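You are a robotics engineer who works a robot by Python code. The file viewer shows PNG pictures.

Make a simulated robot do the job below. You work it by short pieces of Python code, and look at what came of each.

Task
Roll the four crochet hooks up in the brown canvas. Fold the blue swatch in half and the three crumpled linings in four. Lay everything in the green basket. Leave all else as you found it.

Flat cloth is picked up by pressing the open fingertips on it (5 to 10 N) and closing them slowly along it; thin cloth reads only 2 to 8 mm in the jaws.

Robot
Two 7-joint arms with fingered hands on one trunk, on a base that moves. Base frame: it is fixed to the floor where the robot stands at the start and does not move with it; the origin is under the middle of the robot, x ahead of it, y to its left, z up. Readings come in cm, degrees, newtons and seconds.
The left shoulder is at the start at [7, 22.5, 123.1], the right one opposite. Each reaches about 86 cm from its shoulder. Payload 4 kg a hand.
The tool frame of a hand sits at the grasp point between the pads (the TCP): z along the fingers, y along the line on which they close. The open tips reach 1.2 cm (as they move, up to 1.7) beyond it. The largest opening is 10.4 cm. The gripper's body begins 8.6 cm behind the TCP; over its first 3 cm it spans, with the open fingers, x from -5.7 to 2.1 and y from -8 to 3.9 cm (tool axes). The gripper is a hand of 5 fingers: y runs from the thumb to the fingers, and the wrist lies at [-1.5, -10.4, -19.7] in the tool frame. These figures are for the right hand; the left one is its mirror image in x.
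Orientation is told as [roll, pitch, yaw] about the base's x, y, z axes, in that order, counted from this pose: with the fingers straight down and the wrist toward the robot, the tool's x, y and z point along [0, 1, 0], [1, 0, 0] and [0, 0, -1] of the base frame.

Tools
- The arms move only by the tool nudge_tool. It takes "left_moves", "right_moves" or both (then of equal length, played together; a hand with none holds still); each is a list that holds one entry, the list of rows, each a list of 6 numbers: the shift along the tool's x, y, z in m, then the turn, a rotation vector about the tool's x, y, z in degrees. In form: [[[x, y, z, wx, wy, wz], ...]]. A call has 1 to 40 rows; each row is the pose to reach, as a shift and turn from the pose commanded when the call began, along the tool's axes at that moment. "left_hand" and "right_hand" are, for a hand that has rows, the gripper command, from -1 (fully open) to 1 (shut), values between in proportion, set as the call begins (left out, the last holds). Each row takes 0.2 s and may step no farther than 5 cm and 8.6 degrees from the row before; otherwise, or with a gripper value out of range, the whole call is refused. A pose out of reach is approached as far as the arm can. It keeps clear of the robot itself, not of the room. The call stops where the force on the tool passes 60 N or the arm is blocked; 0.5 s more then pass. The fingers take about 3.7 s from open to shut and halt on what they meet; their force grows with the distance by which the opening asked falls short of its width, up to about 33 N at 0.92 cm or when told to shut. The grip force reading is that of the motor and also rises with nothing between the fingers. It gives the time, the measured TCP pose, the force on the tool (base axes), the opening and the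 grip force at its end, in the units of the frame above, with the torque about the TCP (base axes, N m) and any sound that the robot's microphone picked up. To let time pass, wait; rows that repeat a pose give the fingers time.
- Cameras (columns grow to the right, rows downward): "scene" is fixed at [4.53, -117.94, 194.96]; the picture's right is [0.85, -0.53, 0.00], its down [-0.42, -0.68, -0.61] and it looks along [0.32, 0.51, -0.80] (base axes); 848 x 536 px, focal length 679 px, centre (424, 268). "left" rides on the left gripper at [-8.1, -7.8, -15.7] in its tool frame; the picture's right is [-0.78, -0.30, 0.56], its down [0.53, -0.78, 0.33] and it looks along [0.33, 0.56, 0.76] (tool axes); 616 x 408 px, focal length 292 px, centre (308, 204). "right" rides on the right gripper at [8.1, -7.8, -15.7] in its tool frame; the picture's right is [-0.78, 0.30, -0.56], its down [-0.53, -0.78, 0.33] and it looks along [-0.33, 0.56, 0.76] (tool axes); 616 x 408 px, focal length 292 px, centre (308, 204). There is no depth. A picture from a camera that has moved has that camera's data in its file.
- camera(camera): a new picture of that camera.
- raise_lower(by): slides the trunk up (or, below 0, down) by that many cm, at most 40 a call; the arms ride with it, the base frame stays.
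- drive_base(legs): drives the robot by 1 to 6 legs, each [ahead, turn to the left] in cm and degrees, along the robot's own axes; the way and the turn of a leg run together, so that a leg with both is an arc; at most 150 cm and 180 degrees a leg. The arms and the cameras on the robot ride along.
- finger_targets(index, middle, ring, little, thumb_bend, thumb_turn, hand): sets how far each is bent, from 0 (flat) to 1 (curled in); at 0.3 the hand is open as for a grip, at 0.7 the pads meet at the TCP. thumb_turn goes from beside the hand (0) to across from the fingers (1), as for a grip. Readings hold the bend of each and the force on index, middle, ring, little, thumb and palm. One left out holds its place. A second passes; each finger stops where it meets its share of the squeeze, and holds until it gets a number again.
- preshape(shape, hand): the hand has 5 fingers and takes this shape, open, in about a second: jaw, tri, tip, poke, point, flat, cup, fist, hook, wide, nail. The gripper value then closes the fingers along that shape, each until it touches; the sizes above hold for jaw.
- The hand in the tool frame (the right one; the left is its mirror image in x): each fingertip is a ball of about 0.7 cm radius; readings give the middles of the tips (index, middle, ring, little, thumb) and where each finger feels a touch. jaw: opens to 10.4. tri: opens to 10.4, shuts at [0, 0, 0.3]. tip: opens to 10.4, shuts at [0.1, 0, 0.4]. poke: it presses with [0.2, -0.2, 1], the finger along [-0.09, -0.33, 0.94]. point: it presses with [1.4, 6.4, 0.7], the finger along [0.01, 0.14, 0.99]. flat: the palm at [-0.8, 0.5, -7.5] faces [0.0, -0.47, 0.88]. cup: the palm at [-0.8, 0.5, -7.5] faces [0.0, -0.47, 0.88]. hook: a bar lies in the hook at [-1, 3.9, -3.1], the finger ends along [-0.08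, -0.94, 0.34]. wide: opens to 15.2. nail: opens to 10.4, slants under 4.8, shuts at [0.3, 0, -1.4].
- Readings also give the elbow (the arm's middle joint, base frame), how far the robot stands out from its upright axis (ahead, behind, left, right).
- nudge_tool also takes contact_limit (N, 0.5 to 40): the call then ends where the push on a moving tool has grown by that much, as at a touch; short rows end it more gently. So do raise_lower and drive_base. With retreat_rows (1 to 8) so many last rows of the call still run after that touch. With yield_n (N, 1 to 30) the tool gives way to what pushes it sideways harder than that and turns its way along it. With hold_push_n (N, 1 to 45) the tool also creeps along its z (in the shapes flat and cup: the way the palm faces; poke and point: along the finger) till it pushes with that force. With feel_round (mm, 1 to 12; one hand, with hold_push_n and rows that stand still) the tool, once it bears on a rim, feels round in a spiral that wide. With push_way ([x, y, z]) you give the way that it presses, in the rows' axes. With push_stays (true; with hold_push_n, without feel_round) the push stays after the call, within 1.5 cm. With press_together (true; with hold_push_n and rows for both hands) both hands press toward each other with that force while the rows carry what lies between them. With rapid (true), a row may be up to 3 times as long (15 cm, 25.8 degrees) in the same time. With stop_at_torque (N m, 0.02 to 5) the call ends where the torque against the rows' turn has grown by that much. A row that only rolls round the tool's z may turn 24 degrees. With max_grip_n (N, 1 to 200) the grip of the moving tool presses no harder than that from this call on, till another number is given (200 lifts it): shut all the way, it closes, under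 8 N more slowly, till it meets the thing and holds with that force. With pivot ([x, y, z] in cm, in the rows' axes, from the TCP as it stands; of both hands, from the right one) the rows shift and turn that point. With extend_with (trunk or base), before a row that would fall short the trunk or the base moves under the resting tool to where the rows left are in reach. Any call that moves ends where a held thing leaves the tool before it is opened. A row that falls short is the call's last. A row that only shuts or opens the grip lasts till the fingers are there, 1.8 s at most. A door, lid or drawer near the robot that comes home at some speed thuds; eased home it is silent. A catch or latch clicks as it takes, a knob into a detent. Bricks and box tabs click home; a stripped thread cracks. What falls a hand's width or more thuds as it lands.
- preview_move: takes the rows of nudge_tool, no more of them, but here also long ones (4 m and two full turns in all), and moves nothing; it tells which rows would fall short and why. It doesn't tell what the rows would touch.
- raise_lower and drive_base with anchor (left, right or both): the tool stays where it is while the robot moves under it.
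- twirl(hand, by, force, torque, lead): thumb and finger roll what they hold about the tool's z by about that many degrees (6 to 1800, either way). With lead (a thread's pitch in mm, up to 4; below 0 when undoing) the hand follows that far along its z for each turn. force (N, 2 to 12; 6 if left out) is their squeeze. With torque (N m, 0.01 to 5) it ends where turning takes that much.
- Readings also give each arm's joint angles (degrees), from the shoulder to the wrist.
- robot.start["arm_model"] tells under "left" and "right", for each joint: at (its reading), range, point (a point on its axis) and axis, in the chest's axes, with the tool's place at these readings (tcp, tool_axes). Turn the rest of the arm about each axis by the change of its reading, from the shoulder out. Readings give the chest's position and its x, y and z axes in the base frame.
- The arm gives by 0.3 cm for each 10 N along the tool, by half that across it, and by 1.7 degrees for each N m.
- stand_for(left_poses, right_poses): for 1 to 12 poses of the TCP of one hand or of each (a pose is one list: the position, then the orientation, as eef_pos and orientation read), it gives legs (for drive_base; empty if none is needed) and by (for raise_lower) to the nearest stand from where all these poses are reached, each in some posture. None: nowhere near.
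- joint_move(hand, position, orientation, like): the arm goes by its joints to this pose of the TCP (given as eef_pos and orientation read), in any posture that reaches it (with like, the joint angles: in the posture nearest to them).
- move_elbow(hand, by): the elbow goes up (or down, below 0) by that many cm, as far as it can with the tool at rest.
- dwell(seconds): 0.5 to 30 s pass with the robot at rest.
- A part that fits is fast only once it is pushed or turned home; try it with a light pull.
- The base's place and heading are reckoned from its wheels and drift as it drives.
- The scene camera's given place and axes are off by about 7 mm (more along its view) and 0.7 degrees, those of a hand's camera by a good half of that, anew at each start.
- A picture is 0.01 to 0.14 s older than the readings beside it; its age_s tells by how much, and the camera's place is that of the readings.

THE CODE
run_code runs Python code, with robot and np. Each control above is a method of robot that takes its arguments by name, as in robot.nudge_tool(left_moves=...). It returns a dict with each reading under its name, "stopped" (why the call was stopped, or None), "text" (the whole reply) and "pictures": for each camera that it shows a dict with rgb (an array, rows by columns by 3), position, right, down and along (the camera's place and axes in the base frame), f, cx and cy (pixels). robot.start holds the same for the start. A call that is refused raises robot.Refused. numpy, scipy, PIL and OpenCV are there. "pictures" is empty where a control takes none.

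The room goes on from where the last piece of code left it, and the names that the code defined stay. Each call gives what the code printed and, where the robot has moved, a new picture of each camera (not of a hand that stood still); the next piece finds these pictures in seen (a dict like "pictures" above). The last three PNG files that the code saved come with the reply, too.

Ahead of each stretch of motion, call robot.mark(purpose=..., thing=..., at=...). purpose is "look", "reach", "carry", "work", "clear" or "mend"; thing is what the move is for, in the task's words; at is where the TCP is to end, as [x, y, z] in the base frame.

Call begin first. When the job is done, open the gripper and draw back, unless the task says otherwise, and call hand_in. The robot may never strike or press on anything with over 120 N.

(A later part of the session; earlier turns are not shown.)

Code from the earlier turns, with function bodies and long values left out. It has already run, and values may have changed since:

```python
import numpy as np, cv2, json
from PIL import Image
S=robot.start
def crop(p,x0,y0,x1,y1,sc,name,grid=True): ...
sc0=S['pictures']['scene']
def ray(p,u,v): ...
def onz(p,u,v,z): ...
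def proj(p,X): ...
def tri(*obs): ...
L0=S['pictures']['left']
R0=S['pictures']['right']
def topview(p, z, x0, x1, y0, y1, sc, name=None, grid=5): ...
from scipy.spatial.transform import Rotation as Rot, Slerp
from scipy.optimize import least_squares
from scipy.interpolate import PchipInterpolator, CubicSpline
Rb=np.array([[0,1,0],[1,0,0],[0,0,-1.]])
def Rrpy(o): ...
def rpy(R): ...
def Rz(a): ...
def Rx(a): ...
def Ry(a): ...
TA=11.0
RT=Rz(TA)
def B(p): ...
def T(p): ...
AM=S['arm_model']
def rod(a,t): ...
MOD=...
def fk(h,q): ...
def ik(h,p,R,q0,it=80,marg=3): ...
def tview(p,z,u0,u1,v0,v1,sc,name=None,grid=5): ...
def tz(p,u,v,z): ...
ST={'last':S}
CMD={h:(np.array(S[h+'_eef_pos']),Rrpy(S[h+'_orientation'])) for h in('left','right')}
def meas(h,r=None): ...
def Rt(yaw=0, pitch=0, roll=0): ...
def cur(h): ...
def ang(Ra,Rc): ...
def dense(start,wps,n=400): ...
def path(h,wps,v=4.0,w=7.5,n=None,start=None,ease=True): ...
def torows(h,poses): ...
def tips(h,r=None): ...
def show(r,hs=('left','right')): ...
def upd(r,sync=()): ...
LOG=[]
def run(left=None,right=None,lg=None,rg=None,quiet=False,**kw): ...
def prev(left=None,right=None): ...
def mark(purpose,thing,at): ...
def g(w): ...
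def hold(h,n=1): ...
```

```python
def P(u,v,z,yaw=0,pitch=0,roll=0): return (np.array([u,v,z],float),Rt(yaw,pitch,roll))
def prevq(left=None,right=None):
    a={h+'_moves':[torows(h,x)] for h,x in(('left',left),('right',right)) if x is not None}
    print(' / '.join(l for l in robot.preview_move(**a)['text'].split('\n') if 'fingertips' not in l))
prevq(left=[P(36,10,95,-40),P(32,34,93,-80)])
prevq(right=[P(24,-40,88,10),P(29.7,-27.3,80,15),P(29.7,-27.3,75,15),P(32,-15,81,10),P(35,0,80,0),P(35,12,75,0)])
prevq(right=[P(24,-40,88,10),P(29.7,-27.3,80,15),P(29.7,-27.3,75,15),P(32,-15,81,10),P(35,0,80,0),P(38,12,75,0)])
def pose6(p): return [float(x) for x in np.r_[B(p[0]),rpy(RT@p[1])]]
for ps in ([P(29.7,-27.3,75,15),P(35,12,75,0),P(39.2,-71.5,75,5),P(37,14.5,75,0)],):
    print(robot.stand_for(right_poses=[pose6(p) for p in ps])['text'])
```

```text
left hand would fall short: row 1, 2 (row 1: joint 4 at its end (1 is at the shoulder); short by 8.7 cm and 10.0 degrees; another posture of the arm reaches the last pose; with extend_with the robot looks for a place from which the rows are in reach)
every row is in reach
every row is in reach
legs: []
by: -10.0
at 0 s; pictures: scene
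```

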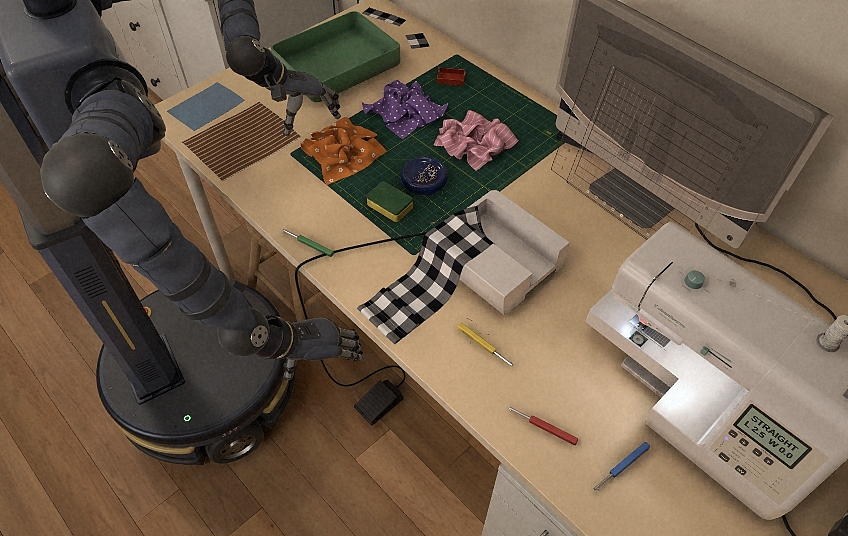

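```python
lw=[P(44,10,91,-35),P(38,38,87,-75)]
prevq(left=lw)
mark('reach','green crochet hook',[29.5,-27.8,81])
r=upd(robot.preshape(shape='nail',hand='right'));print(r['text'])
rp=path('right',[P(22,-42,88,8),P(29.5,-27.8,81,15.5)],n=16)
lp=path('left',lw,n=18)
r=run(left=lp,right=rp,rg=g(2.8))
print(r['text'])
```

```text
every row is in reach
t: 0.9
left_eef_pos: [43.5, -7.31, 96.08]
left_orientation: [0.0, 0.0, 0.0]
left_ft_force: [0.0, 0.0, -0.1]
left_ft_torque: [-0.01, -0.01, 0.0]
left_width: 10.36
left_gripper_force: 0.0
left_shape: jaw
left_bend: [0.3, 0.3, 0.3, 0.3, 0.3, 0.97]
left_finger forces: [0.1, 0.0, 0.1, 0.1, 0.0, 0.1]
left_fingertips: [[-0.6, 5.78, 0.31], [1.12, 5.8, 0.4], [2.77, 5.99, 0.02], [4.29, 5.7, -1.92], [0.02, -5.91, 0.22]]
left_joint angles: [81.1, 7.0, -95.7, 112.0, 43.6, -97.0, 104.5]
left_elbow: [39.6, 24.5, 117.8]
right_eef_pos: [20.15, -58.34, 90.95]
right_orientation: [0.0, 0.0, 0.0]
right_ft_force: [-0.1, 0.0, 0.1]
right_ft_torque: [0.01, 0.0, 0.0]
right_width: 10.3
right_gripper_force: 0.1
right_shape: nail
right_bend: [0.31, 0.9, 0.92, 0.92, 0.3, 0.97]
right_finger forces: [0.0, 0.1, 0.0, 0.1, 0.1, 0.0]
right_fingertips: [[0.06, 5.8, 0.27], [-0.87, -0.36, -4.22], [-2.49, -0.79, -5.05], [-3.66, -0.81, -5.58], [0.0, -5.83, 0.24]]
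right_joint angles: [21.3, 124.7, -93.6, 111.4, 54.4, 23.1, 35.8]
right_elbow: [0.6, -50.8, 139.0]
trunk travel left (down, up): [-72.6, 21.4]
robot x, y, heading: [0.18, -0.04, 0.1]
stands out: [51.0, 27.0, 31.0, 65.0]
chest position: [0.01, -0.03, 123.05]
chest axes: [[1.0, 0.0, -0.0001], [0.0, 1.0, 0.0002], [0.0001, -0.0002, 1.0]]
t 5.0 stopped: None
  left uvz [37.99 38.04 87.02] rpy(table) [  0.1  -0.3 -75. ] F [-0.1  0.3  0.9] w 10.36 gf 0.0 ff [0.0, 0.0, 0.1, 0.0, 0.1, 0.1]
    idx [38.9  32.3  86.74] thb [36.48 43.75 86.77] mid [40.6 32.7 86.7] q [93.8, 106.4, -123.2, 107.4, 122.2, -50.3, -84.8] elb [ 10.  54. 121.]
  right uvz [ 29.51 -27.71  81.03] rpy(table) [ 0.1 -0.1 15.6] F [-1.1 -0.8  0.4] w 2.77 gf 0.0 ff [0.0, 0.0, 0.0, 0.1, 0.0, 0.0]
    idx [ 31.47 -26.95  82.39] thb [ 27.26 -28.09  82.5 ] mid [ 29.4 -28.6  85.7] q [69.5, 69.9, -123.3, 132.6, 0.9, -43.4, 79.1] elb [  8. -55. 118.]
  | left joints allow a turn about the tool's z of: [150.0, -40.0] | right joints allow a turn about the tool's z of: [110.0, -30.0]
t: 5.0
left_eef_pos: [30.03, 44.59, 87.02]
left_orientation: [0.1, -0.3, -64.0]
left_ft_force: [-0.2, 0.3, 0.9]
left_ft_torque: [-0.05, -0.1, 0.12]
left_width: 10.36
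left_gripper_force: 0.0
left_shape: jaw
left_bend: [0.3, 0.3, 0.3, 0.3, 0.3, 0.97]
left_finger forces: [0.0, 0.0, 0.1, 0.0, 0.1, 0.1]
left_fingertips: [[-0.6, 5.78, 0.31], [1.12, 5.8, 0.4], [2.77, 5.99, 0.02], [4.29, 5.7, -1.92], [0.02, -5.91, 0.22]]
left_joint angles: [93.8, 106.4, -123.2, 107.4, 122.2, -50.3, -84.8]
left_elbow: [-0.6, 54.6, 121.4]
right_eef_pos: [34.26, -21.57, 81.03]
right_orientation: [0.1, -0.1, 26.6]
right_ft_force: [-0.9, -1.0, 0.4]
right_ft_torque: [-0.09, -0.11, 0.03]
right_width: 2.77
right_gripper_force: 0.0
right_shape: nail
right_bend: [0.71, 0.93, 0.95, 0.96, 0.5, 1.0]
right_finger forces: [0.0, 0.0, 0.0, 0.1, 0.0, 0.0]
right_fingertips: [[0.21, 2.09, -1.36], [-0.85, -0.4, -4.71], [-2.5, -0.62, -5.5], [-3.72, -0.83, -6.12], [0.24, -2.27, -1.47]]
right_joint angles: [69.5, 69.9, -123.3, 132.6, 0.9, -43.4, 79.1]
right_elbow: [18.7, -52.9, 117.5]
left joints allow a turn about the tool's z of: [150.0, -40.0]
right joints allow a turn about the tool's z of: [110.0, -30.0]
trunk travel left (down, up): [-72.6, 21.4]
robot x, y, heading: [0.18, -0.04, 0.1]
stands out: [40.0, 27.0, 61.0, 60.0]
chest position: [0.01, -0.0, 123.03]
chest axes: [[1.0, 0.0, 0.0], [0.0, 1.0, 0.0], [0.0, 0.0, 1.0]]
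at 5 s; pictures: scene, right, left
```

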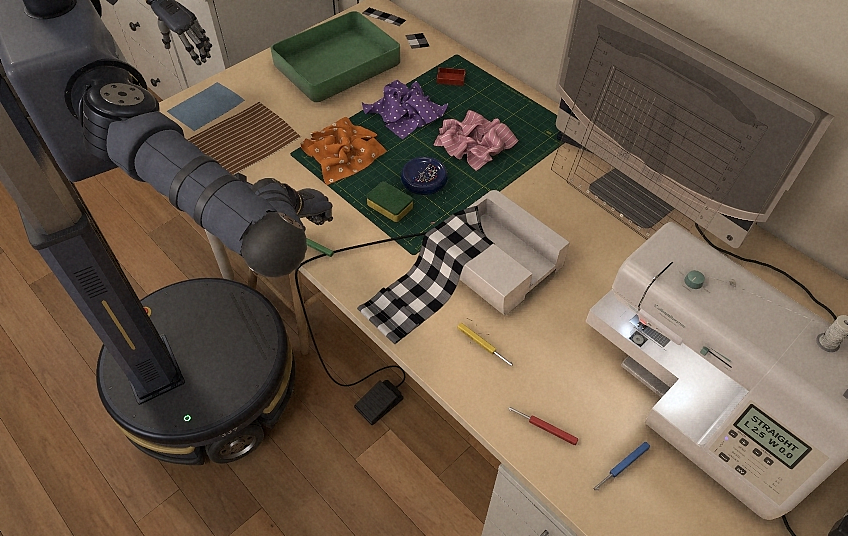

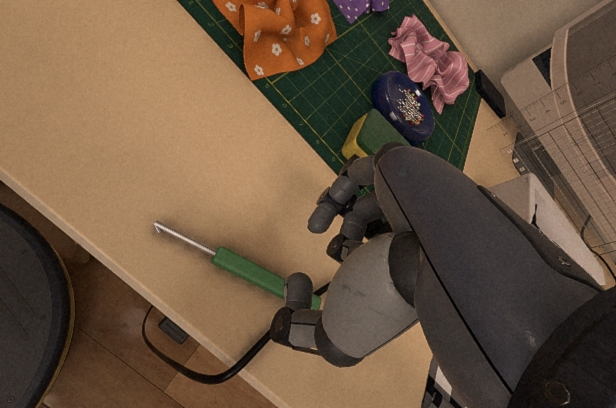

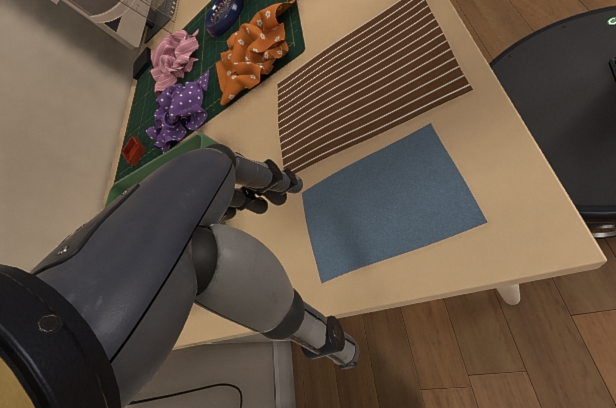

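```python
R1=seen['right'];L1=seen['left'];sc1=seen['scene']
crop(R1,130,200,350,330,5,'a.png')
tview(R1,75.6,20,50,-45,-10,25,'b.png',5)
tview(L1,75.1,20,70,-20,45,16,'c.png',5)
def ttri(*o):
    X,e=tri(*o);return T(X).round(2),e
print('tip',ttri((R1,155.5,224),(L0,559,398)),ttri((R1,155.5,224),(sc0,283.5,230)))
print('handle start',ttri((R1,216,255),(L0,591,352)),ttri((R1,216,255),(sc0,298,237.5)))
print('orange corner',ttri((R1,251,80),(L0,393,279)),ttri((R1,251,80),(sc0,327,183)))
print('swatch',ttri((L1,487,223),(sc0,167,111)),ttri((L1,431,124),(sc0,194,130)),ttri((L1,303,193),(sc0,244,100)),ttri((L1,322,282),(sc0,217,82)))
print('canvas',ttri((L1,473,89),(sc0,182,142)),ttri((L1,277,84),(sc0,300,136)))
```

```text
tip (array([ 26.71, -19.88,  74.44]), [0.53, 0.53]) (array([ 26.91, -19.45,  74.99]), [0.44, 0.44])
handle start (array([ 28.23, -24.57,  73.94]), [0.55, 0.55]) (array([ 28.01, -23.9 ,  75.4 ]), [0.31, 0.31])
orange corner (array([ 43.35, -14.57,  75.07]), [0.53, 0.53]) (array([ 44.47, -13.59,  74.09]), [0.11, 0.11])
swatch (array([28.14, 35.18, 75.99]), [0.46, 0.46]) (array([29.53, 23.72, 75.9 ]), [0.41, 0.41]) (array([46.06, 25.33, 75.46]), [0.43, 0.43]) (array([44.72, 36.87, 75.49]), [0.55, 0.55])
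canvas (array([24.95, 21.88, 75.88]), [0.33, 0.33]) (array([48.93,  3.39, 75.55]), [0.12, 0.12])
at 5 s; pictures: a.png, b.png, c.png
```

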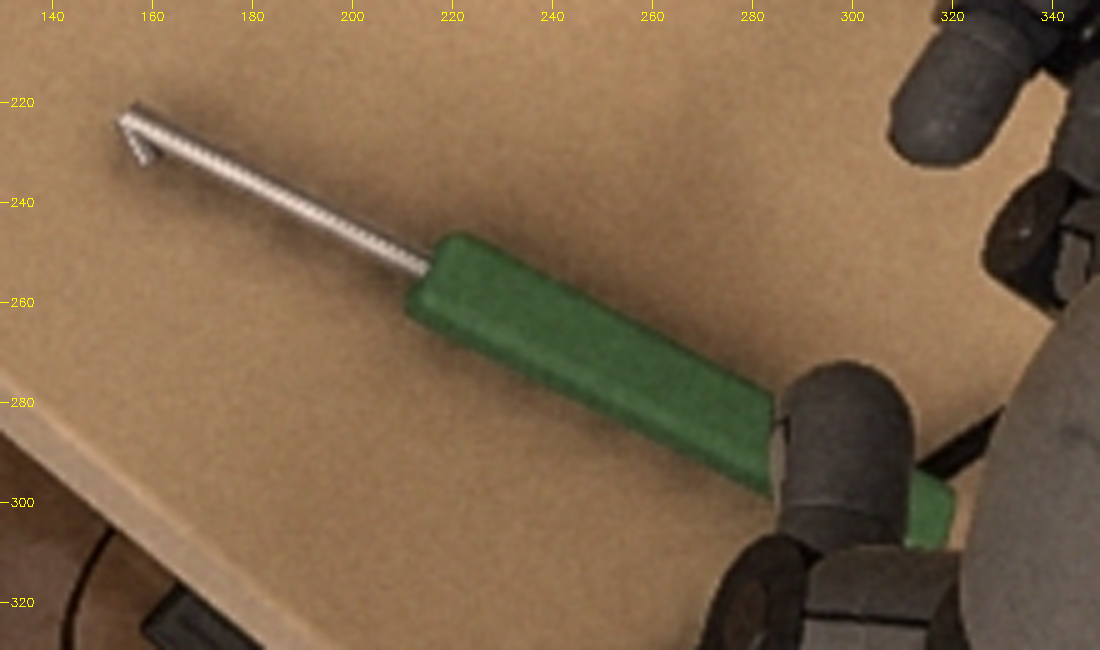

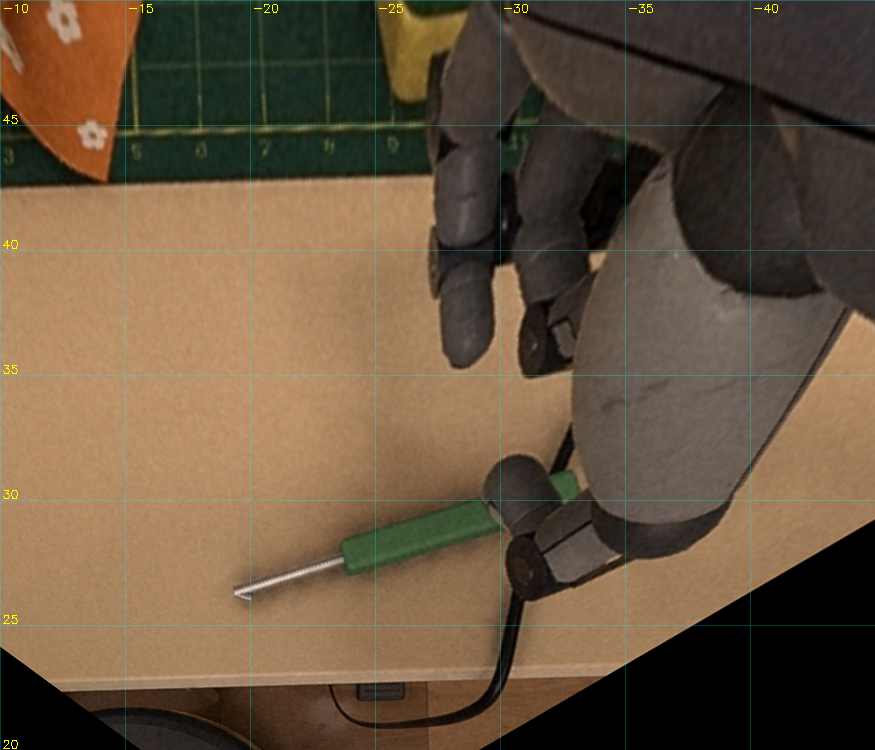

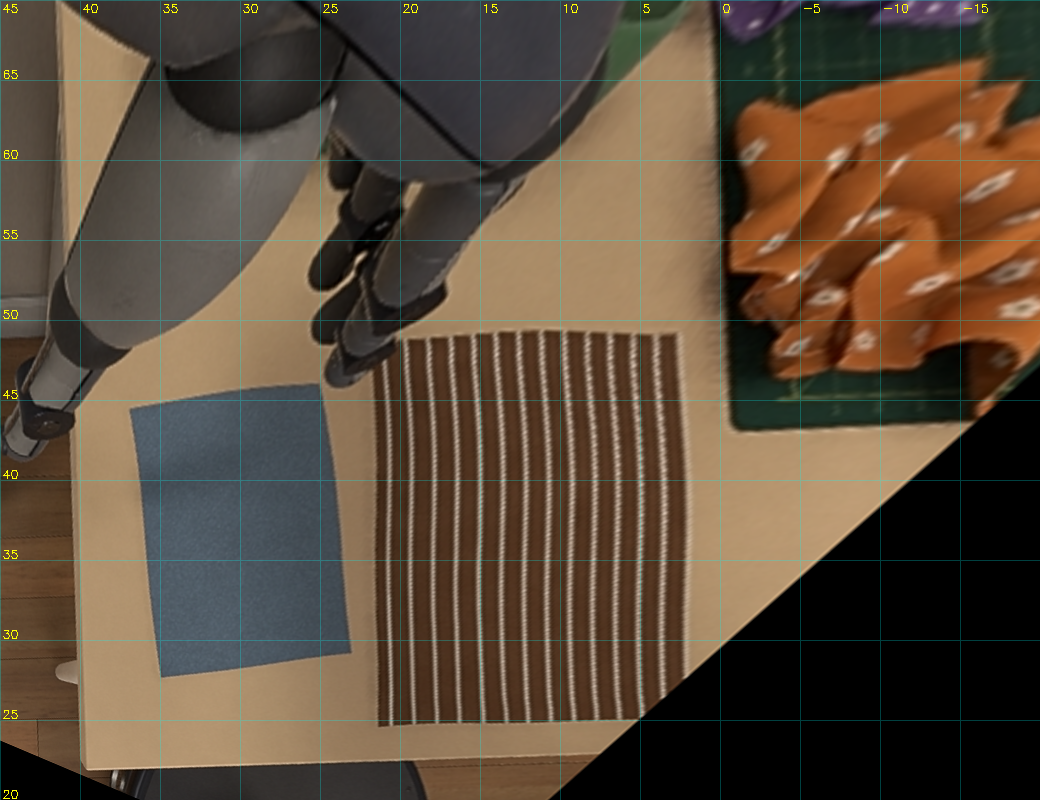

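```python
tp=tips('right');print(proj(R1,np.array([B(t) for t in tp])).round(1))
mark('reach','green crochet hook',[29.15,-27.9,74.4])
r=run(right=path('right',[P(29.15,-27.9,75.3,15.8)],v=2.0),quiet=True)
r=run(right=hold('right',3),hold_push_n=3)
```

```text
[[323.8 224.5]
 [364.3 255.4]
 [396.5 271.1]
 [421.3 283.7]
 [304.  286.5]]
t 7.2 stopped: None
  right uvz [ 29.16 -27.89  75.12] rpy(table) [ 0.1 -0.1 15.6] F [0.1 0.8 1.8] w 2.77 gf 0.1 ff [0.1, 0.1, 0.0, 0.0, 0.0, 0.0]
    idx [ 31.12 -27.13  76.48] thb [ 26.91 -28.27  76.59] mid [ 29.  -28.8  79.8] q [58.9, 64.8, -120.5, 123.2, -9.7, -40.9, 86.9] elb [ 10. -54. 114.]
  | right joints allow a turn about the tool's z of: [120.0, -40.0]
at 7 s; pictures: scene, right
```

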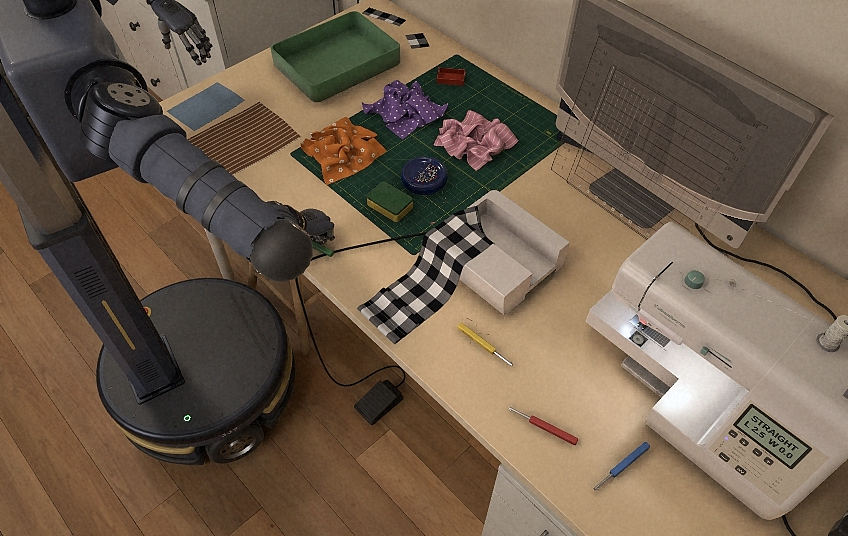

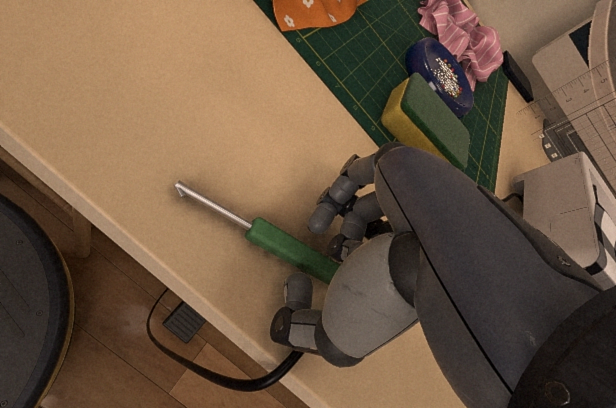

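```python
R2=seen['right']
print(ttri((R1,155.5,224),(R2,178.5,184)),ttri((R1,216,255),(R2,250,228)))
def mosaic(items,name,sc=8,r=16,cols=6):
    tiles=[]
    for lab,p,u,v in items:
        im=p['rgb'];M=np.array([[sc,0,(r-u)*sc],[0,sc,(r-v)*sc]],float)
        t=cv2.warpAffine(np.ascontiguousarray(im),M,(2*r*sc,2*r*sc),flags=cv2.INTER_CUBIC)
        t=np.clip(t.astype(float)*1.5,0,255).astype('u1')
        c=r*sc
        for k in range(-15,16,5):
            cv2.circle(t,(c+k*sc,c),1 if k else 2,(255,0,0),-1);cv2.circle(t,(c,c+k*sc),1,(255,0,0),-1)
        cv2.putText(t,f'{lab} {u:.1f},{v:.1f}',(2,12),cv2.FONT_HERSHEY_SIMPLEX,0.45,(0,255,255),1);tiles.append(t)
    while len(tiles)%cols:tiles.append(np.zeros_like(tiles[0]))
    Image.fromarray(np.vstack([np.hstack(tiles[i:i+cols]) for i in range(0,len(tiles),cols)])).save(name)
it=[('R1 idx',R1,317,223),('R1 thb',R1,299,283),('R0 idx',R0,315,185),('R0 thb',R0,257,368),('L0 idx',L0,294,185),('L0 thb',L0,349,358),
('tip R1',R1,155.5,224),('tip R2',R2,178.5,184),('tip L0',L0,559,398),('tip S',sc0,283.5,230),('or R1',R1,251,80),('or R2',R2,278,31),('or L0',L0,393,279),('or S',sc0,327,183),
('ck1 R0',R0,154,100),('ck1 S',sc0,357,308),('ck2 R0',R0,251,149),('ck2 S',sc0,394,343),
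('s1 L1',L1,487,223),('s1 S',sc0,167,111),('s2 L1',L1,431,124),('s2 S',sc0,194,130),('s3 L1',L1,303,193),('s3 S',sc0,244,100),('s4 L1',L1,322,282),('s4 S',sc0,217,82),
('c1 L1',L1,473,89),('c1 S',sc0,182,142),('c2 L1',L1,277,84),('c2 S',sc0,300,136)]
mosaic(it,'a.png',sc=7)
```

```text
(array([ 26.  , -19.64,  76.53]), [0.03, 0.03]) (array([ 27.59, -23.87,  75.63]), [0.0, 0.0])
at 7 s; pictures: a.png
```

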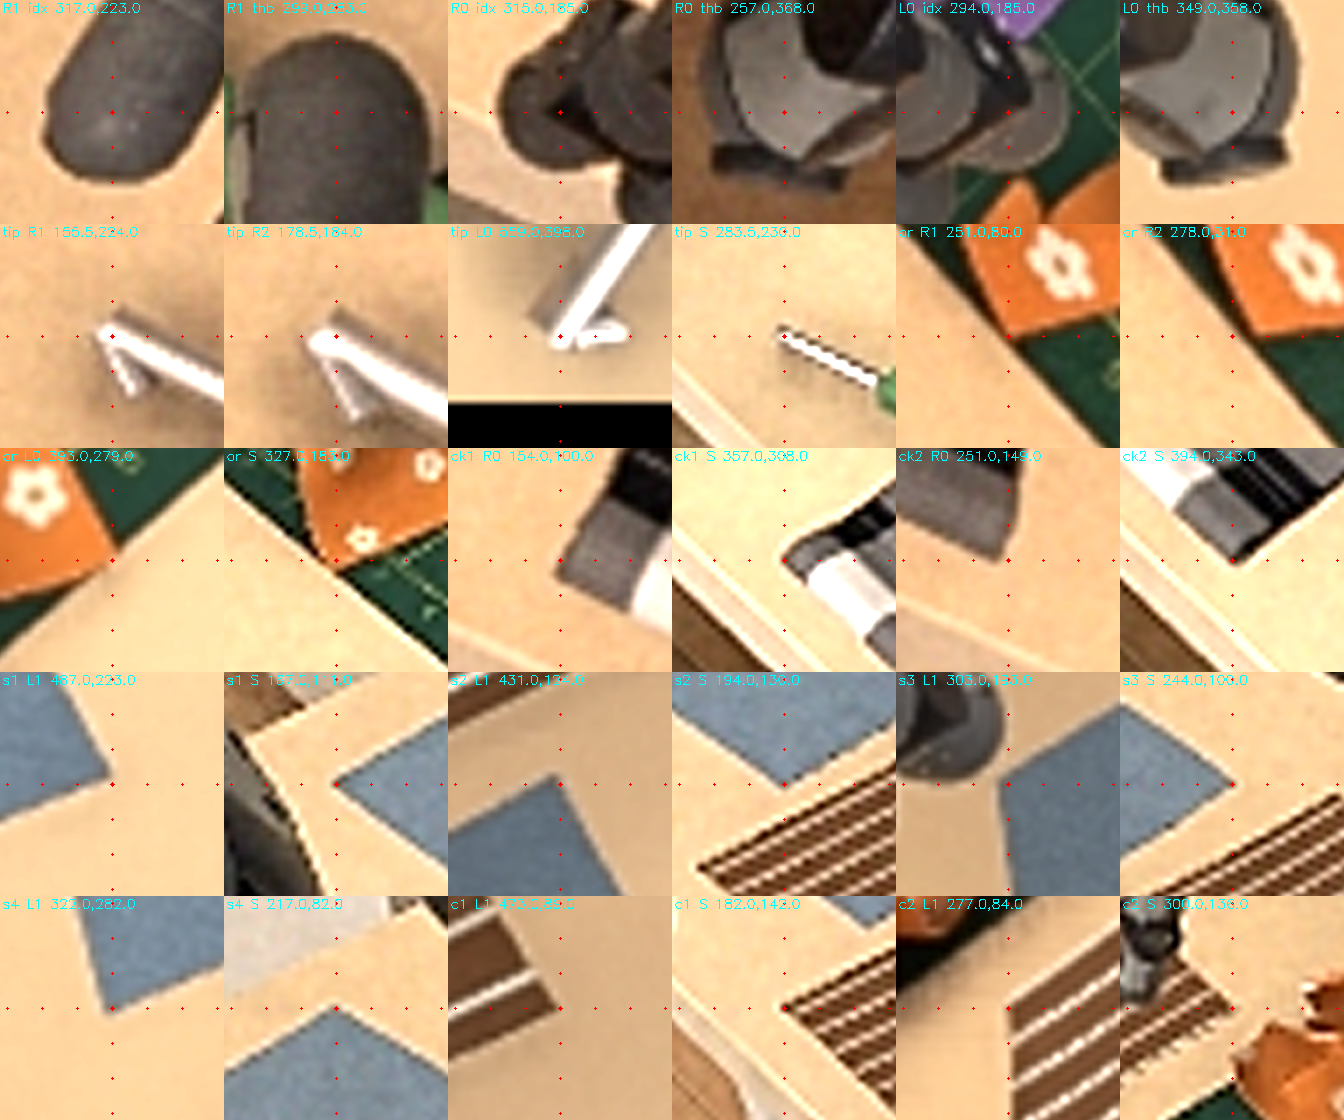

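```python
CAL={k:np.zeros(6) for k in('scene','left','right')}
def fix(p,name,c=None):
    c=CAL[name] if c is None else c
    A=np.array([p['right'],p['down'],p['along']]).T
    A2=A@Rot.from_rotvec(np.radians(c[3:])).as_matrix()
    q=dict(p);q['position']=np.array(p['position'])+A@c[:3];q['right'],q['down'],q['along']=A2.T;return q
OBS={ # name: (height over table or None, [(cam,pic,u,v)])
'tip':(None,[('right',R1,154.8,223.3),('right',R2,176.8,184.3),('left',L0,558.5,398.3),('scene',sc0,283,229.5)]),
'or':(0.45,[('right',R1,251,80.3),('right',R2,278,31.3),('left',L0,393.7,279.3),('scene',sc0,326.5,184)]),
'ck1':(0.2,[('right',R0,153.3,102),('scene',sc0,357,308)]),
'ck2':(0.2,[('right',R0,249.7,149.3),('scene',sc0,394.5,343.8)]),
's1':(0.15,[('left',L1,487,221.5),('scene',sc0,166.5,111)]),
's2':(0.15,[('left',L1,430.3,122.3),('scene',sc0,194,130.7)]),
's3':(0.15,[('left',L1,301.5,192.5),('scene',sc0,244.5,100)]),
's4':(0.15,[('left',L1,321,282.7),('scene',sc0,217,81.5)]),
'c1':(0.15,[('left',L1,472.8,89.5),('scene',sc0,181.5,142)]),
'c2':(0.15,[('left',L1,276.7,84),('scene',sc0,300,136.3)]),
'pk':(0.3,[('left',L0,498,79),('scene',sc0,432.3,222.5)]),
'yt':(0.5,[('right',R0,365,136),('scene',sc0,512,364)]),
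}
def tipw(h,r,i): p,R=meas(h,r);return p+R@np.array(r[h+'_fingertips'][i])
FIX=[('right',R2,tipw('right',ST['last'],0),317,223.3),('right',R2,tipw('right',ST['last'],4),299,285),('right',R0,tipw('right',S,0),315,185),('right',R0,tipw('right',S,4),257.5,362.5),
     ('left',L0,tipw('left',S,0),294.3,185),('left',L0,tipw('left',S,4),345,353)]
def bundle(zprior=(75,1.0)):
    names=list(OBS);X0=[tri(*[(p,u,v) for c,p,u,v in OBS[n][1]])[0] for n in names]
    def f(x):
        C=dict(zip(('scene','left','right'),x[:18].reshape(3,6)));zt=x[18];X=x[19:].reshape(-1,3)
        e=[C['scene']/np.array([.5,.5,.9,.45,.45,.45]),C['left']/np.array([.28,.28,.4,.28,.28,.28]),C['right']/np.array([.28,.28,.4,.28,.28,.28]),[(zt-zprior[0])/zprior[1]]]
        for n,Xi in zip(names,X):
            if OBS[n][0] is not None:e.append([(Xi[2]-zt-OBS[n][0])/0.12])
            for c,p,u,v in OBS[n][1]: e.append((proj(fix(p,c,C[c]),Xi)-[u,v])/0.7)
        for c,p,Xi,u,v in FIX: e.append((proj(fix(p,c,C[c]),Xi)-[u,v])/1.5)
        return np.concatenate(e)
    s=least_squares(f,np.r_[np.zeros(18),75,np.ravel(X0)],loss='soft_l1')
    for i,k in enumerate(('scene','left','right')):CAL[k]=s.x[6*i:6*i+6];print(k,CAL[k].round(2))
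    print('zt',s.x[18],'rms',np.sqrt(np.mean(s.fun**2)),'max',abs(s.fun).max(),s.fun[-2*len(FIX):].round(1))
    for n,Xi in zip(names,s.x[19:].reshape(-1,3)):print(n,T(Xi).round(2))
bundle()
def C(name): return fix(seen[name],name)
print(tz(fix(R2,'right'),250,228,75.5),tz(fix(R1,'right'),216,255,75.5))
```

```text
scene [ 0.07 -0.14  0.18 -0.02  0.07 -0.92]
left [ 0.03  0.21  0.33 -0.07  0.11  0.28]
right [ 0.43  0.11  1.04 -0.12  0.07 -0.04]
zt 74.84475735420139 rms 0.7152812366965638 max 3.2271429034900785 [ 0.2 -0.1 -2.6  2.8 -0.2 -0.5  1.2 -1.1  0.2  0.2 -0.2  0. ]
tip [ 26.94 -20.12  75.46]
or [ 43.18 -14.95  75.19]
ck1 [ 26.34 -48.23  75.05]
ck2 [ 26.54 -60.21  75.05]
s1 [27.84 35.13 75.  ]
s2 [29.3  23.4  75.01]
s3 [45.96 25.32 74.99]
s4 [44.5  37.02 75.  ]
c1 [24.74 21.81 74.99]
c2 [48.86  3.49 75.02]
pk [ 54.38 -41.18  75.14]
yt [ 40.92 -79.55  75.37]
[ 28.1350367  -24.41024221  75.5       ] [ 28.20746268 -24.43408682  75.5       ]
at 7 s; pictures: none, as the robot has not moved
```

```python
r=run(right=path('right',[P(29.15,-27.9,74.4,15.8)],n=1)+[P(29.15,-27.9,74.4,15.8)]*3,hold_push_n=4)
if max(r['right_finger forces'][0],r['right_finger forces'][4])>0.4:
    r=run(right=hold('right',2),rg=1,hold_push_n=3,max_grip_n=6)
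```

```text
t 8.4 stopped: None
  right uvz [ 29.19 -27.87  74.48] rpy(table) [ 0.1 -0.1 15.6] F [-0.3 -0.3  1.9] w 2.77 gf 0.0 ff [0.0, 0.0, 0.0, 0.0, 0.0, 0.0]
    idx [ 31.14 -27.11  75.84] thb [ 26.94 -28.25  75.95] mid [ 29.  -28.8  79.2] q [57.9, 64.2, -120.1, 122.0, -10.7, -40.6, 87.6] elb [ 10. -54. 114.]
  | right joints allow a turn about the tool's z of: [120.0, -300.0]
at 8 s; pictures: scene, right
```

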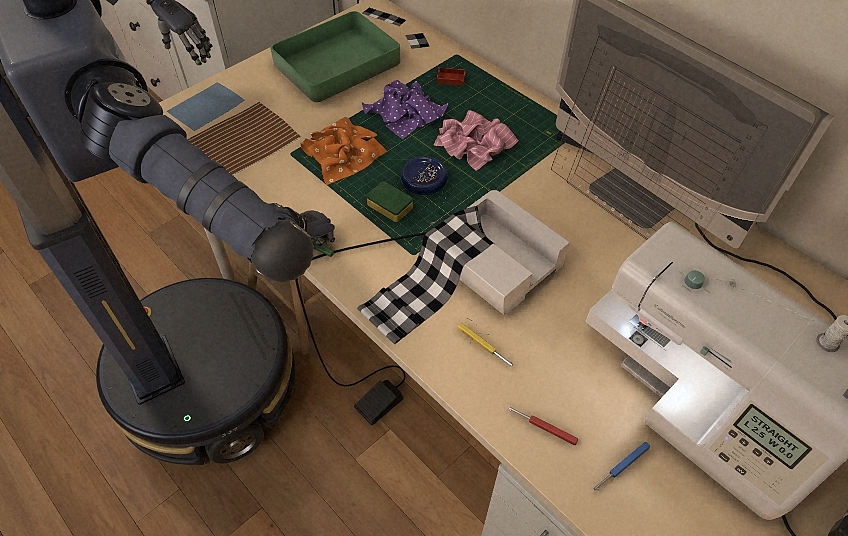

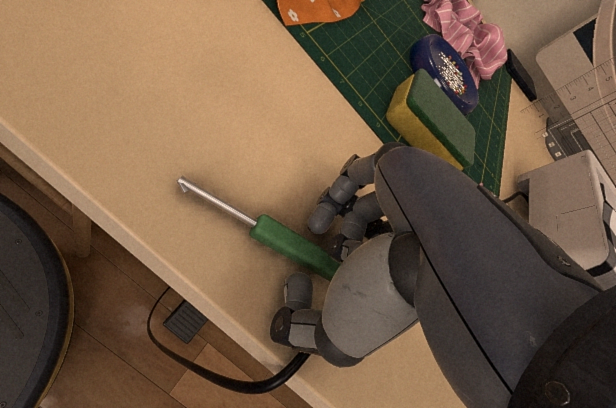

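```python
r=run(right=[P(29.15,-27.9,74.15,15.8)]*3,hold_push_n=5)
r=run(right=hold('right',2),rg=1,hold_push_n=4,max_grip_n=6)
print(r['text'])
```

```text
t 9.3 stopped: None
  right uvz [ 29.16 -27.93  74.29] rpy(table) [ 0.1 -0.2 15.6] F [ 1.  -1.3  4.6] w 2.79 gf 0.0 ff [2.1, 0.1, 0.1, 0.1, 1.1, 0.0]
    idx [ 31.11 -27.17  75.66] thb [ 26.9  -28.31  75.75] mid [ 29.  -28.9  79. ] q [57.4, 64.1, -119.9, 121.6, -11.2, -40.4, 88.0] elb [ 10. -54. 114.]
  | right_touch: [[0.58, 1.67, -0.65], -, -, -, [0.12, -2.16, -0.66]] | right joints allow a turn about the tool's z of: [120.0, -50.0]
t 11.2 stopped: None
  right uvz [ 29.05 -27.9   74.28] rpy(table) [ 0.1 -0.1 15.6] F [ 0.1 -1.4  1.4] w 1.01 gf 5.7 ff [5.8, 0.1, 0.0, 0.1, 5.0, 0.0]
    idx [ 29.99 -27.18  75.67] thb [ 27.76 -27.98  75.9 ] mid [ 28.8 -28.8  79.6] q [57.4, 64.1, -119.9, 121.8, -11.2, -40.5, 87.9] elb [ 10. -54. 114.]
  | right_touch: [[0.21, 0.7, -1.13], -, -, -, [0.25, -0.71, -1.36]] | right joints allow a turn about the tool's z of: [120.0, -50.0]
t: 11.2
left_eef_pos: [30.06, 44.57, 87.01]
left_orientation: [0.1, -0.2, -63.9]
left_ft_force: [-0.1, 0.5, 0.9]
left_mean force: [-0.1, 0.41, 0.94]
left_ft_torque: [-0.09, -0.07, 0.11]
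left_width: 10.36
left_gripper_force: 0.0
left_shape: jaw
left_bend: [0.3, 0.3, 0.3, 0.3, 0.3, 0.97]
left_finger forces: [0.1, 0.1, 0.0, 0.0, 0.0, 0.1]
left_fingertips: [[-0.6, 5.78, 0.31], [1.12, 5.8, 0.4], [2.77, 5.99, 0.02], [4.29, 5.7, -1.92], [0.02, -5.91, 0.22]]
left_joint angles: [93.8, 106.3, -123.1, 107.5, 122.1, -50.2, -84.5]
left_elbow: [-0.6, 54.6, 121.4]
right_eef_pos: [33.84, -21.84, 74.28]
right_orientation: [0.1, -0.1, 26.6]
right_ft_force: [0.4, -1.3, 1.4]
right_mean force: [0.78, -0.81, 2.33]
right_ft_torque: [-0.11, 0.12, 0.18]
right_width: 1.01
right_gripper_force: 5.7
right_shape: nail
right_bend: [0.74, 0.97, 0.98, 1.0, 0.5, 1.0]
right_finger forces: [5.8, 0.1, 0.0, 0.1, 5.0, 0.0]
right_fingertips: [[0.44, 1.1, -1.39], [-0.8, -0.44, -5.32], [-2.49, -0.73, -6.01], [-3.62, -0.77, -6.68], [0.27, -1.26, -1.62]]
right_touch: [[0.21, 0.7, -1.13], -, -, -, [0.25, -0.71, -1.36]]
right_joint angles: [57.4, 64.1, -119.9, 121.8, -11.2, -40.5, 87.9]
right_elbow: [19.9, -51.4, 113.6]
right joints allow a turn about the tool's z of: [120.0, -50.0]
trunk travel left (down, up): [-72.6, 21.4]
robot x, y, heading: [0.18, -0.04, 0.1]
stands out: [39.0, 27.0, 61.0, 59.0]
chest position: [-0.0, 0.01, 123.03]
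chest axes: [[1.0, 0.0, 0.0], [0.0, 1.0, -0.0001], [0.0, 0.0001, 1.0]]
at 11 s; pictures: scene, right
```

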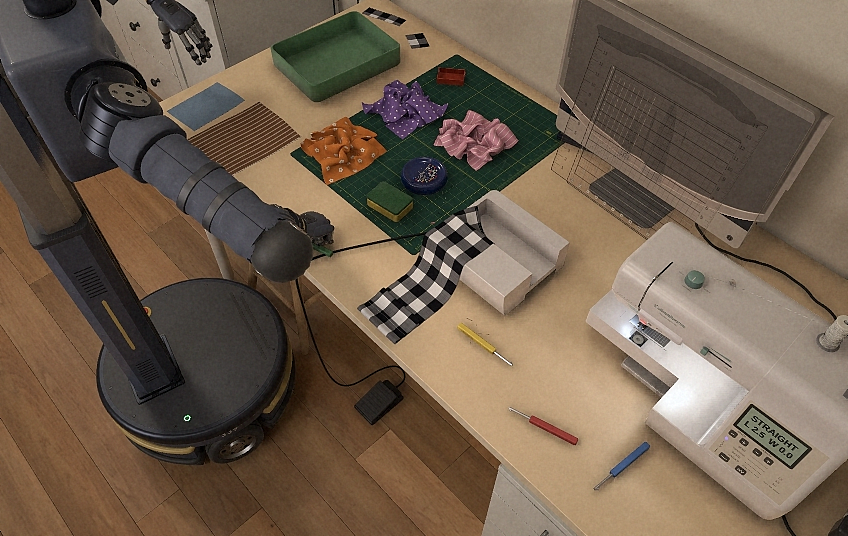

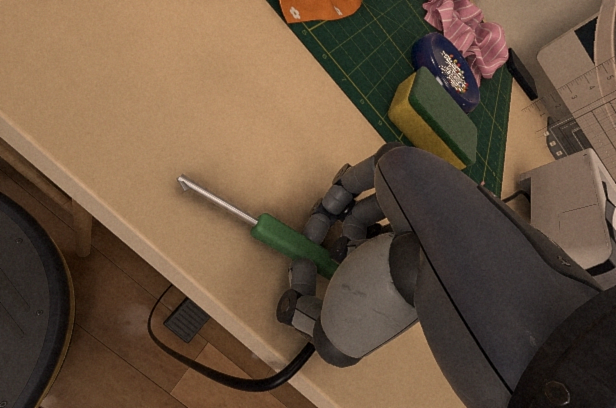

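```python
ZT=74.95
p0,R0c=cur('right')
lift=[(p0+[0,0,0.8*k],R0c) for k in(1,2,3)]
rp=lift+path('right',[P(30.5,-20,80,13),P(32.5,0,80,3),P(32.2,11.9,77.0,0)],start=lift[-1],v=4)
prevq(right=rp)
```

```text
every row is in reach
at 11 s; pictures: scene
```

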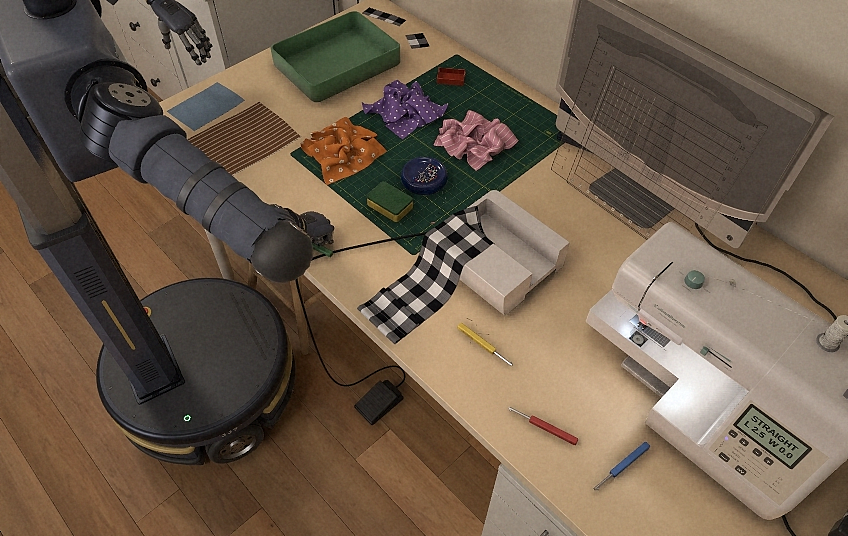

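```python
mark('carry','green crochet hook',[32.2,11.9,74.8])
r=run(right=rp)
```

```text
t 15.0 stopped: None
  right uvz [32.27 11.88 77.03] rpy(table) [ 0.1  0.  -0. ] F [ 0.1 -1.1  0.7] w 0.97 gf 5.2 ff [4.4, 0.0, 0.1, 0.0, 4.4, 0.0]
    idx [33.37 12.32 78.42] thb [30.93 12.17 78.5 ] mid [32.  10.9 82.9] q [35.4, -7.6, -98.8, 93.2, -0.8, -94.3, 89.9] elb [ 22. -21.  96.]
  | right_touch: [[0.24, 0.58, -1.12], -, -, -, [0.27, -0.67, -1.39]] | right joints allow a turn about the tool's z of: [0.0, -90.0]
at 15 s; pictures: scene, right
```

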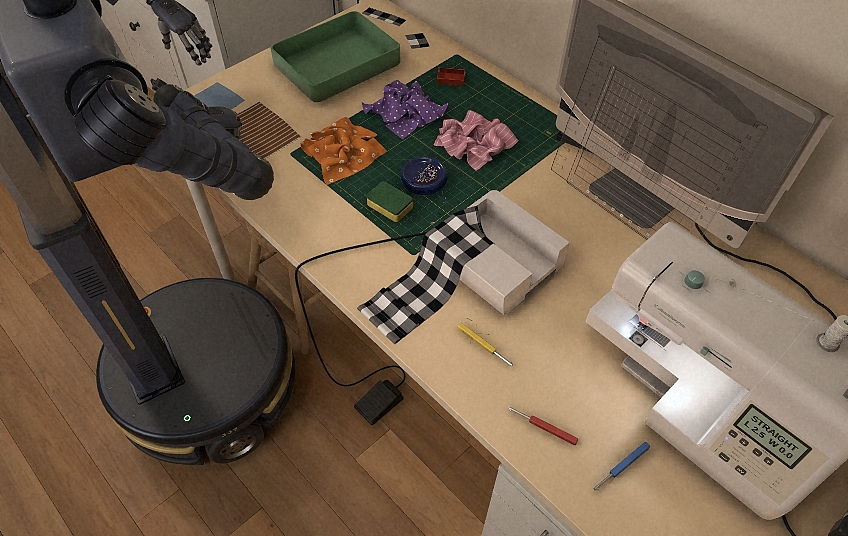

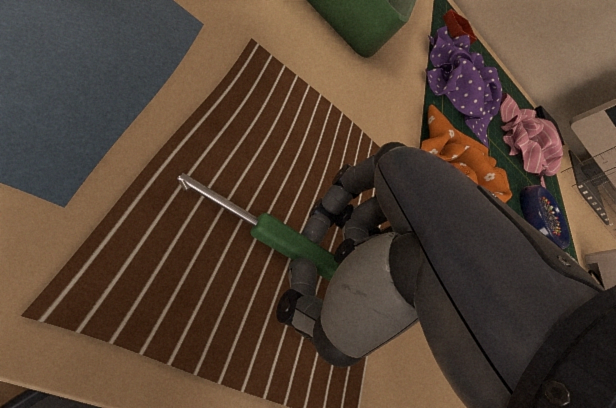

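```python
R3=seen['right']
print('canvas corners R3',[tz(C('right'),u,v,75.1).round(2) for u,v in[(22,316),(251,38),(65,207),(203,26)]])
scF=fix(sc0,'scene')
for n,pts in dict(yellow=[(459,325),(494,351),(512,364)],red=[(577,442),(530,418),(509.5,408.5)],blue=[(647,443.5),(612,473.5),(594,488.5)]).items():
    q=np.array([tz(scF,u,v,75.5) for u,v in pts]);d=q[2]-q[0];print(n,q[:,:2].round(2).tolist(),np.degrees(np.arctan2(d[1],d[0])).round(1))
print('R0 yellow',[tz(fix(R0,'right'),u,v,75.5).round(2) for u,v in[(302,102),(347,126.5),(365,136)]])
r=run(right=path('right',[P(32.2,11.9,74.65,0)],v=1.2),quiet=True)
mark('clear','green crochet hook',[32.2,11.9,78])
r=run(right=hold('right',1),rg=g(2.4))
```

```text
canvas corners R3 [array([24.74, 21.84, 75.1 ]), array([48.67, 22.25, 75.1 ]), array([29.32, 23.47, 75.1 ]), array([45.89, 25.31, 75.1 ])]
yellow [[39.3, -65.89], [40.3, -75.09], [40.85, -79.58]] -83.5
red [[37.92, -98.93], [34.95, -89.86], [33.47, -85.92]] 108.9
blue [[47.4, -107.78], [38.04, -107.02], [33.48, -106.6]] 175.2
R0 yellow [array([ 39.36, -65.86,  75.5 ]), array([ 40.31, -75.21,  75.5 ]), array([ 40.81, -79.48,  75.5 ])]
t 17.6 stopped: None
  right uvz [32.24 11.9  74.66] rpy(table) [ 0.1  0.1 -0.2] F [0.3 0.6 1. ] w 2.42 gf 0.1 ff [0.0, 0.0, 0.0, 0.1, 0.0, 0.1]
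    idx [34.17 12.08 76.04] thb [30.32 12.09 76.16] mid [31.9 11.  79.3] q [28.7, -6.9, -94.9, 89.5, -7.6, -90.4, 85.4] elb [ 19. -21.  94.]
  | right joints allow a turn about the tool's z of: [0.0, -90.0]
at 18 s; pictures: scene, right
```

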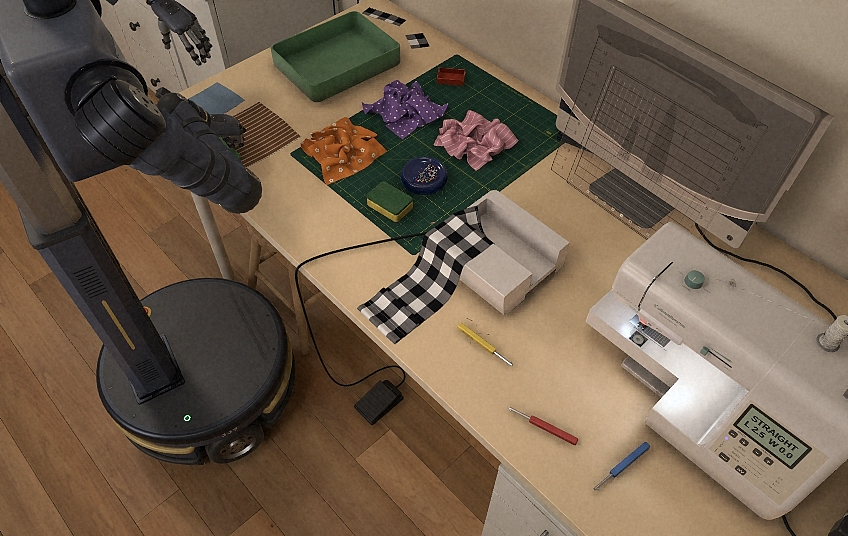

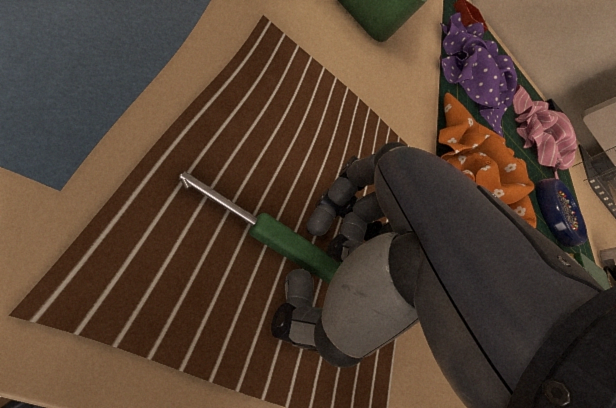

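```python
def nail_tcp(c,yaw,h,z):   # TCP so that the pinch middle is over c
    off=Rt(yaw)@np.array([0.3 if h=='right' else -0.3,-0.08,0]);return P(c[0]-off[0],c[1]-off[1],z,yaw)
yel=nail_tcp((40.0,-72.0),6.3,'right',77.0)
rp=path('right',[P(32.4,11,78.5,0),P(34,-5,82,0),P(35,-45,84,3),P(38.5,-68,81.5,6),yel],v=4.6)
prevq(right=rp+[nail_tcp((40.0,-72.0),6.3,'right',74.2)])
mark('reach','yellow crochet hook',yel[0]-[0,0,2.7])
r=run(right=rp,rg=g(2.7))
tview(C('right'),75.5,30,50,-85,-60,35,'a.png',5)
```

```text
right hand would fall short: row 23 (row 23: joint 4 at its end (1 is at the shoulder); short by 2.4 cm and 0.0 degrees; the last pose is in reach with the trunk moved by -5.0 cm; with extend_with the robot looks for a place from which the rows are in reach)
t 22.7 stopped: None
  right uvz [ 40.13 -72.25  76.94] rpy(table) [0.1 0.1 6.4] F [0.1 0.2 0.9] w 2.64 gf 0.0 ff [0.0, 0.0, 0.1, 0.0, 0.1, 0.1]
    idx [ 42.12 -71.8   78.28] thb [ 38.05 -72.29  78.41] mid [ 39.9 -73.2  81.6] q [49.6, 51.4, -61.5, 14.5, 129.3, -53.1, -81.7] elb [ 15. -51. 110.]
  | right joints allow a turn about the tool's z of: [20.0, 0.0]
at 23 s; pictures: scene, right, a.png
```

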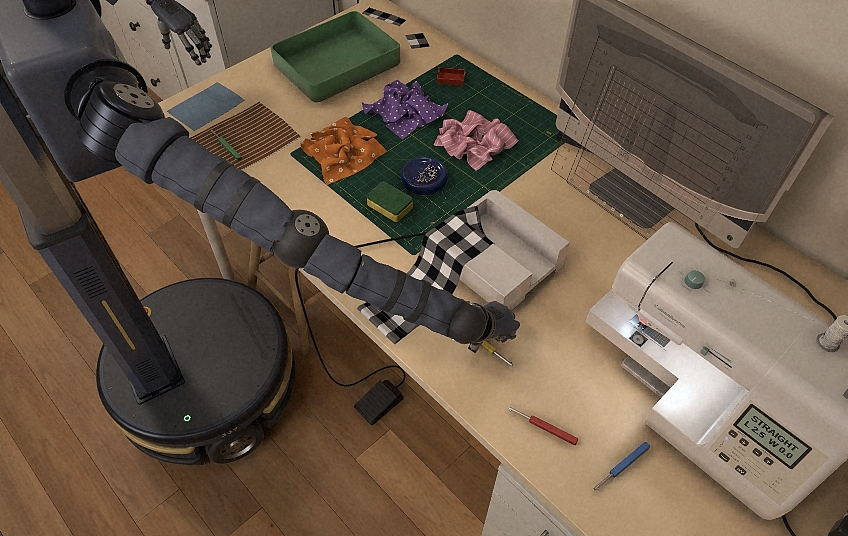

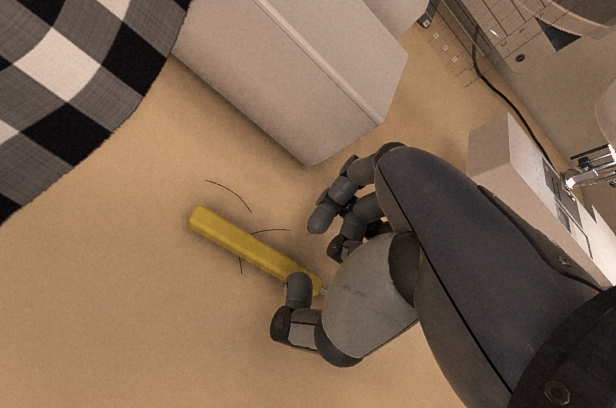

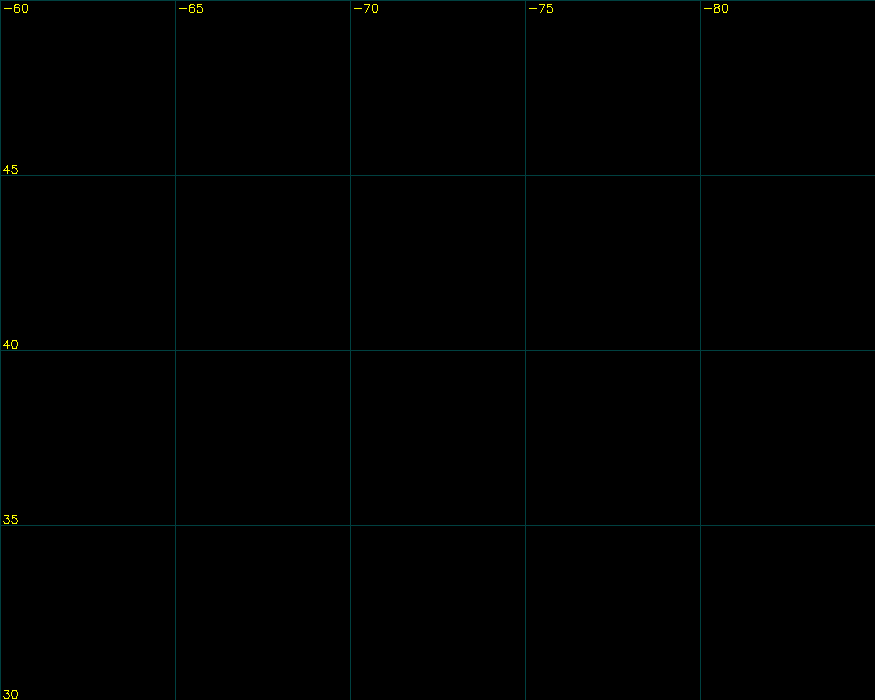

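```python
PIC={}
def upd(r,sync=()):
    d=dict(ST['last']);d.update(r);ST['last']=d
    for k,p in r.get('pictures',{}).items(): PIC[k]=p
    for h in sync: CMD[h]=meas(h)
    return r
PIC.update(seen)
def C(name): return fix(PIC[name],name)
def cam(name):
    r=robot.camera(camera=name);PIC[name]=r['pictures'][name];return C(name)
tview(C('right'),75.5,30,50,-85,-60,35,'a.png',5)
print(tz(C('right'),193,215,75.5),tz(C('right'),319,288,75.5))
```

```text
[ 39.08504429 -65.82707698  75.5       ] [ 40.10698446 -75.22513976  75.5       ]
at 23 s; pictures: a.png
```

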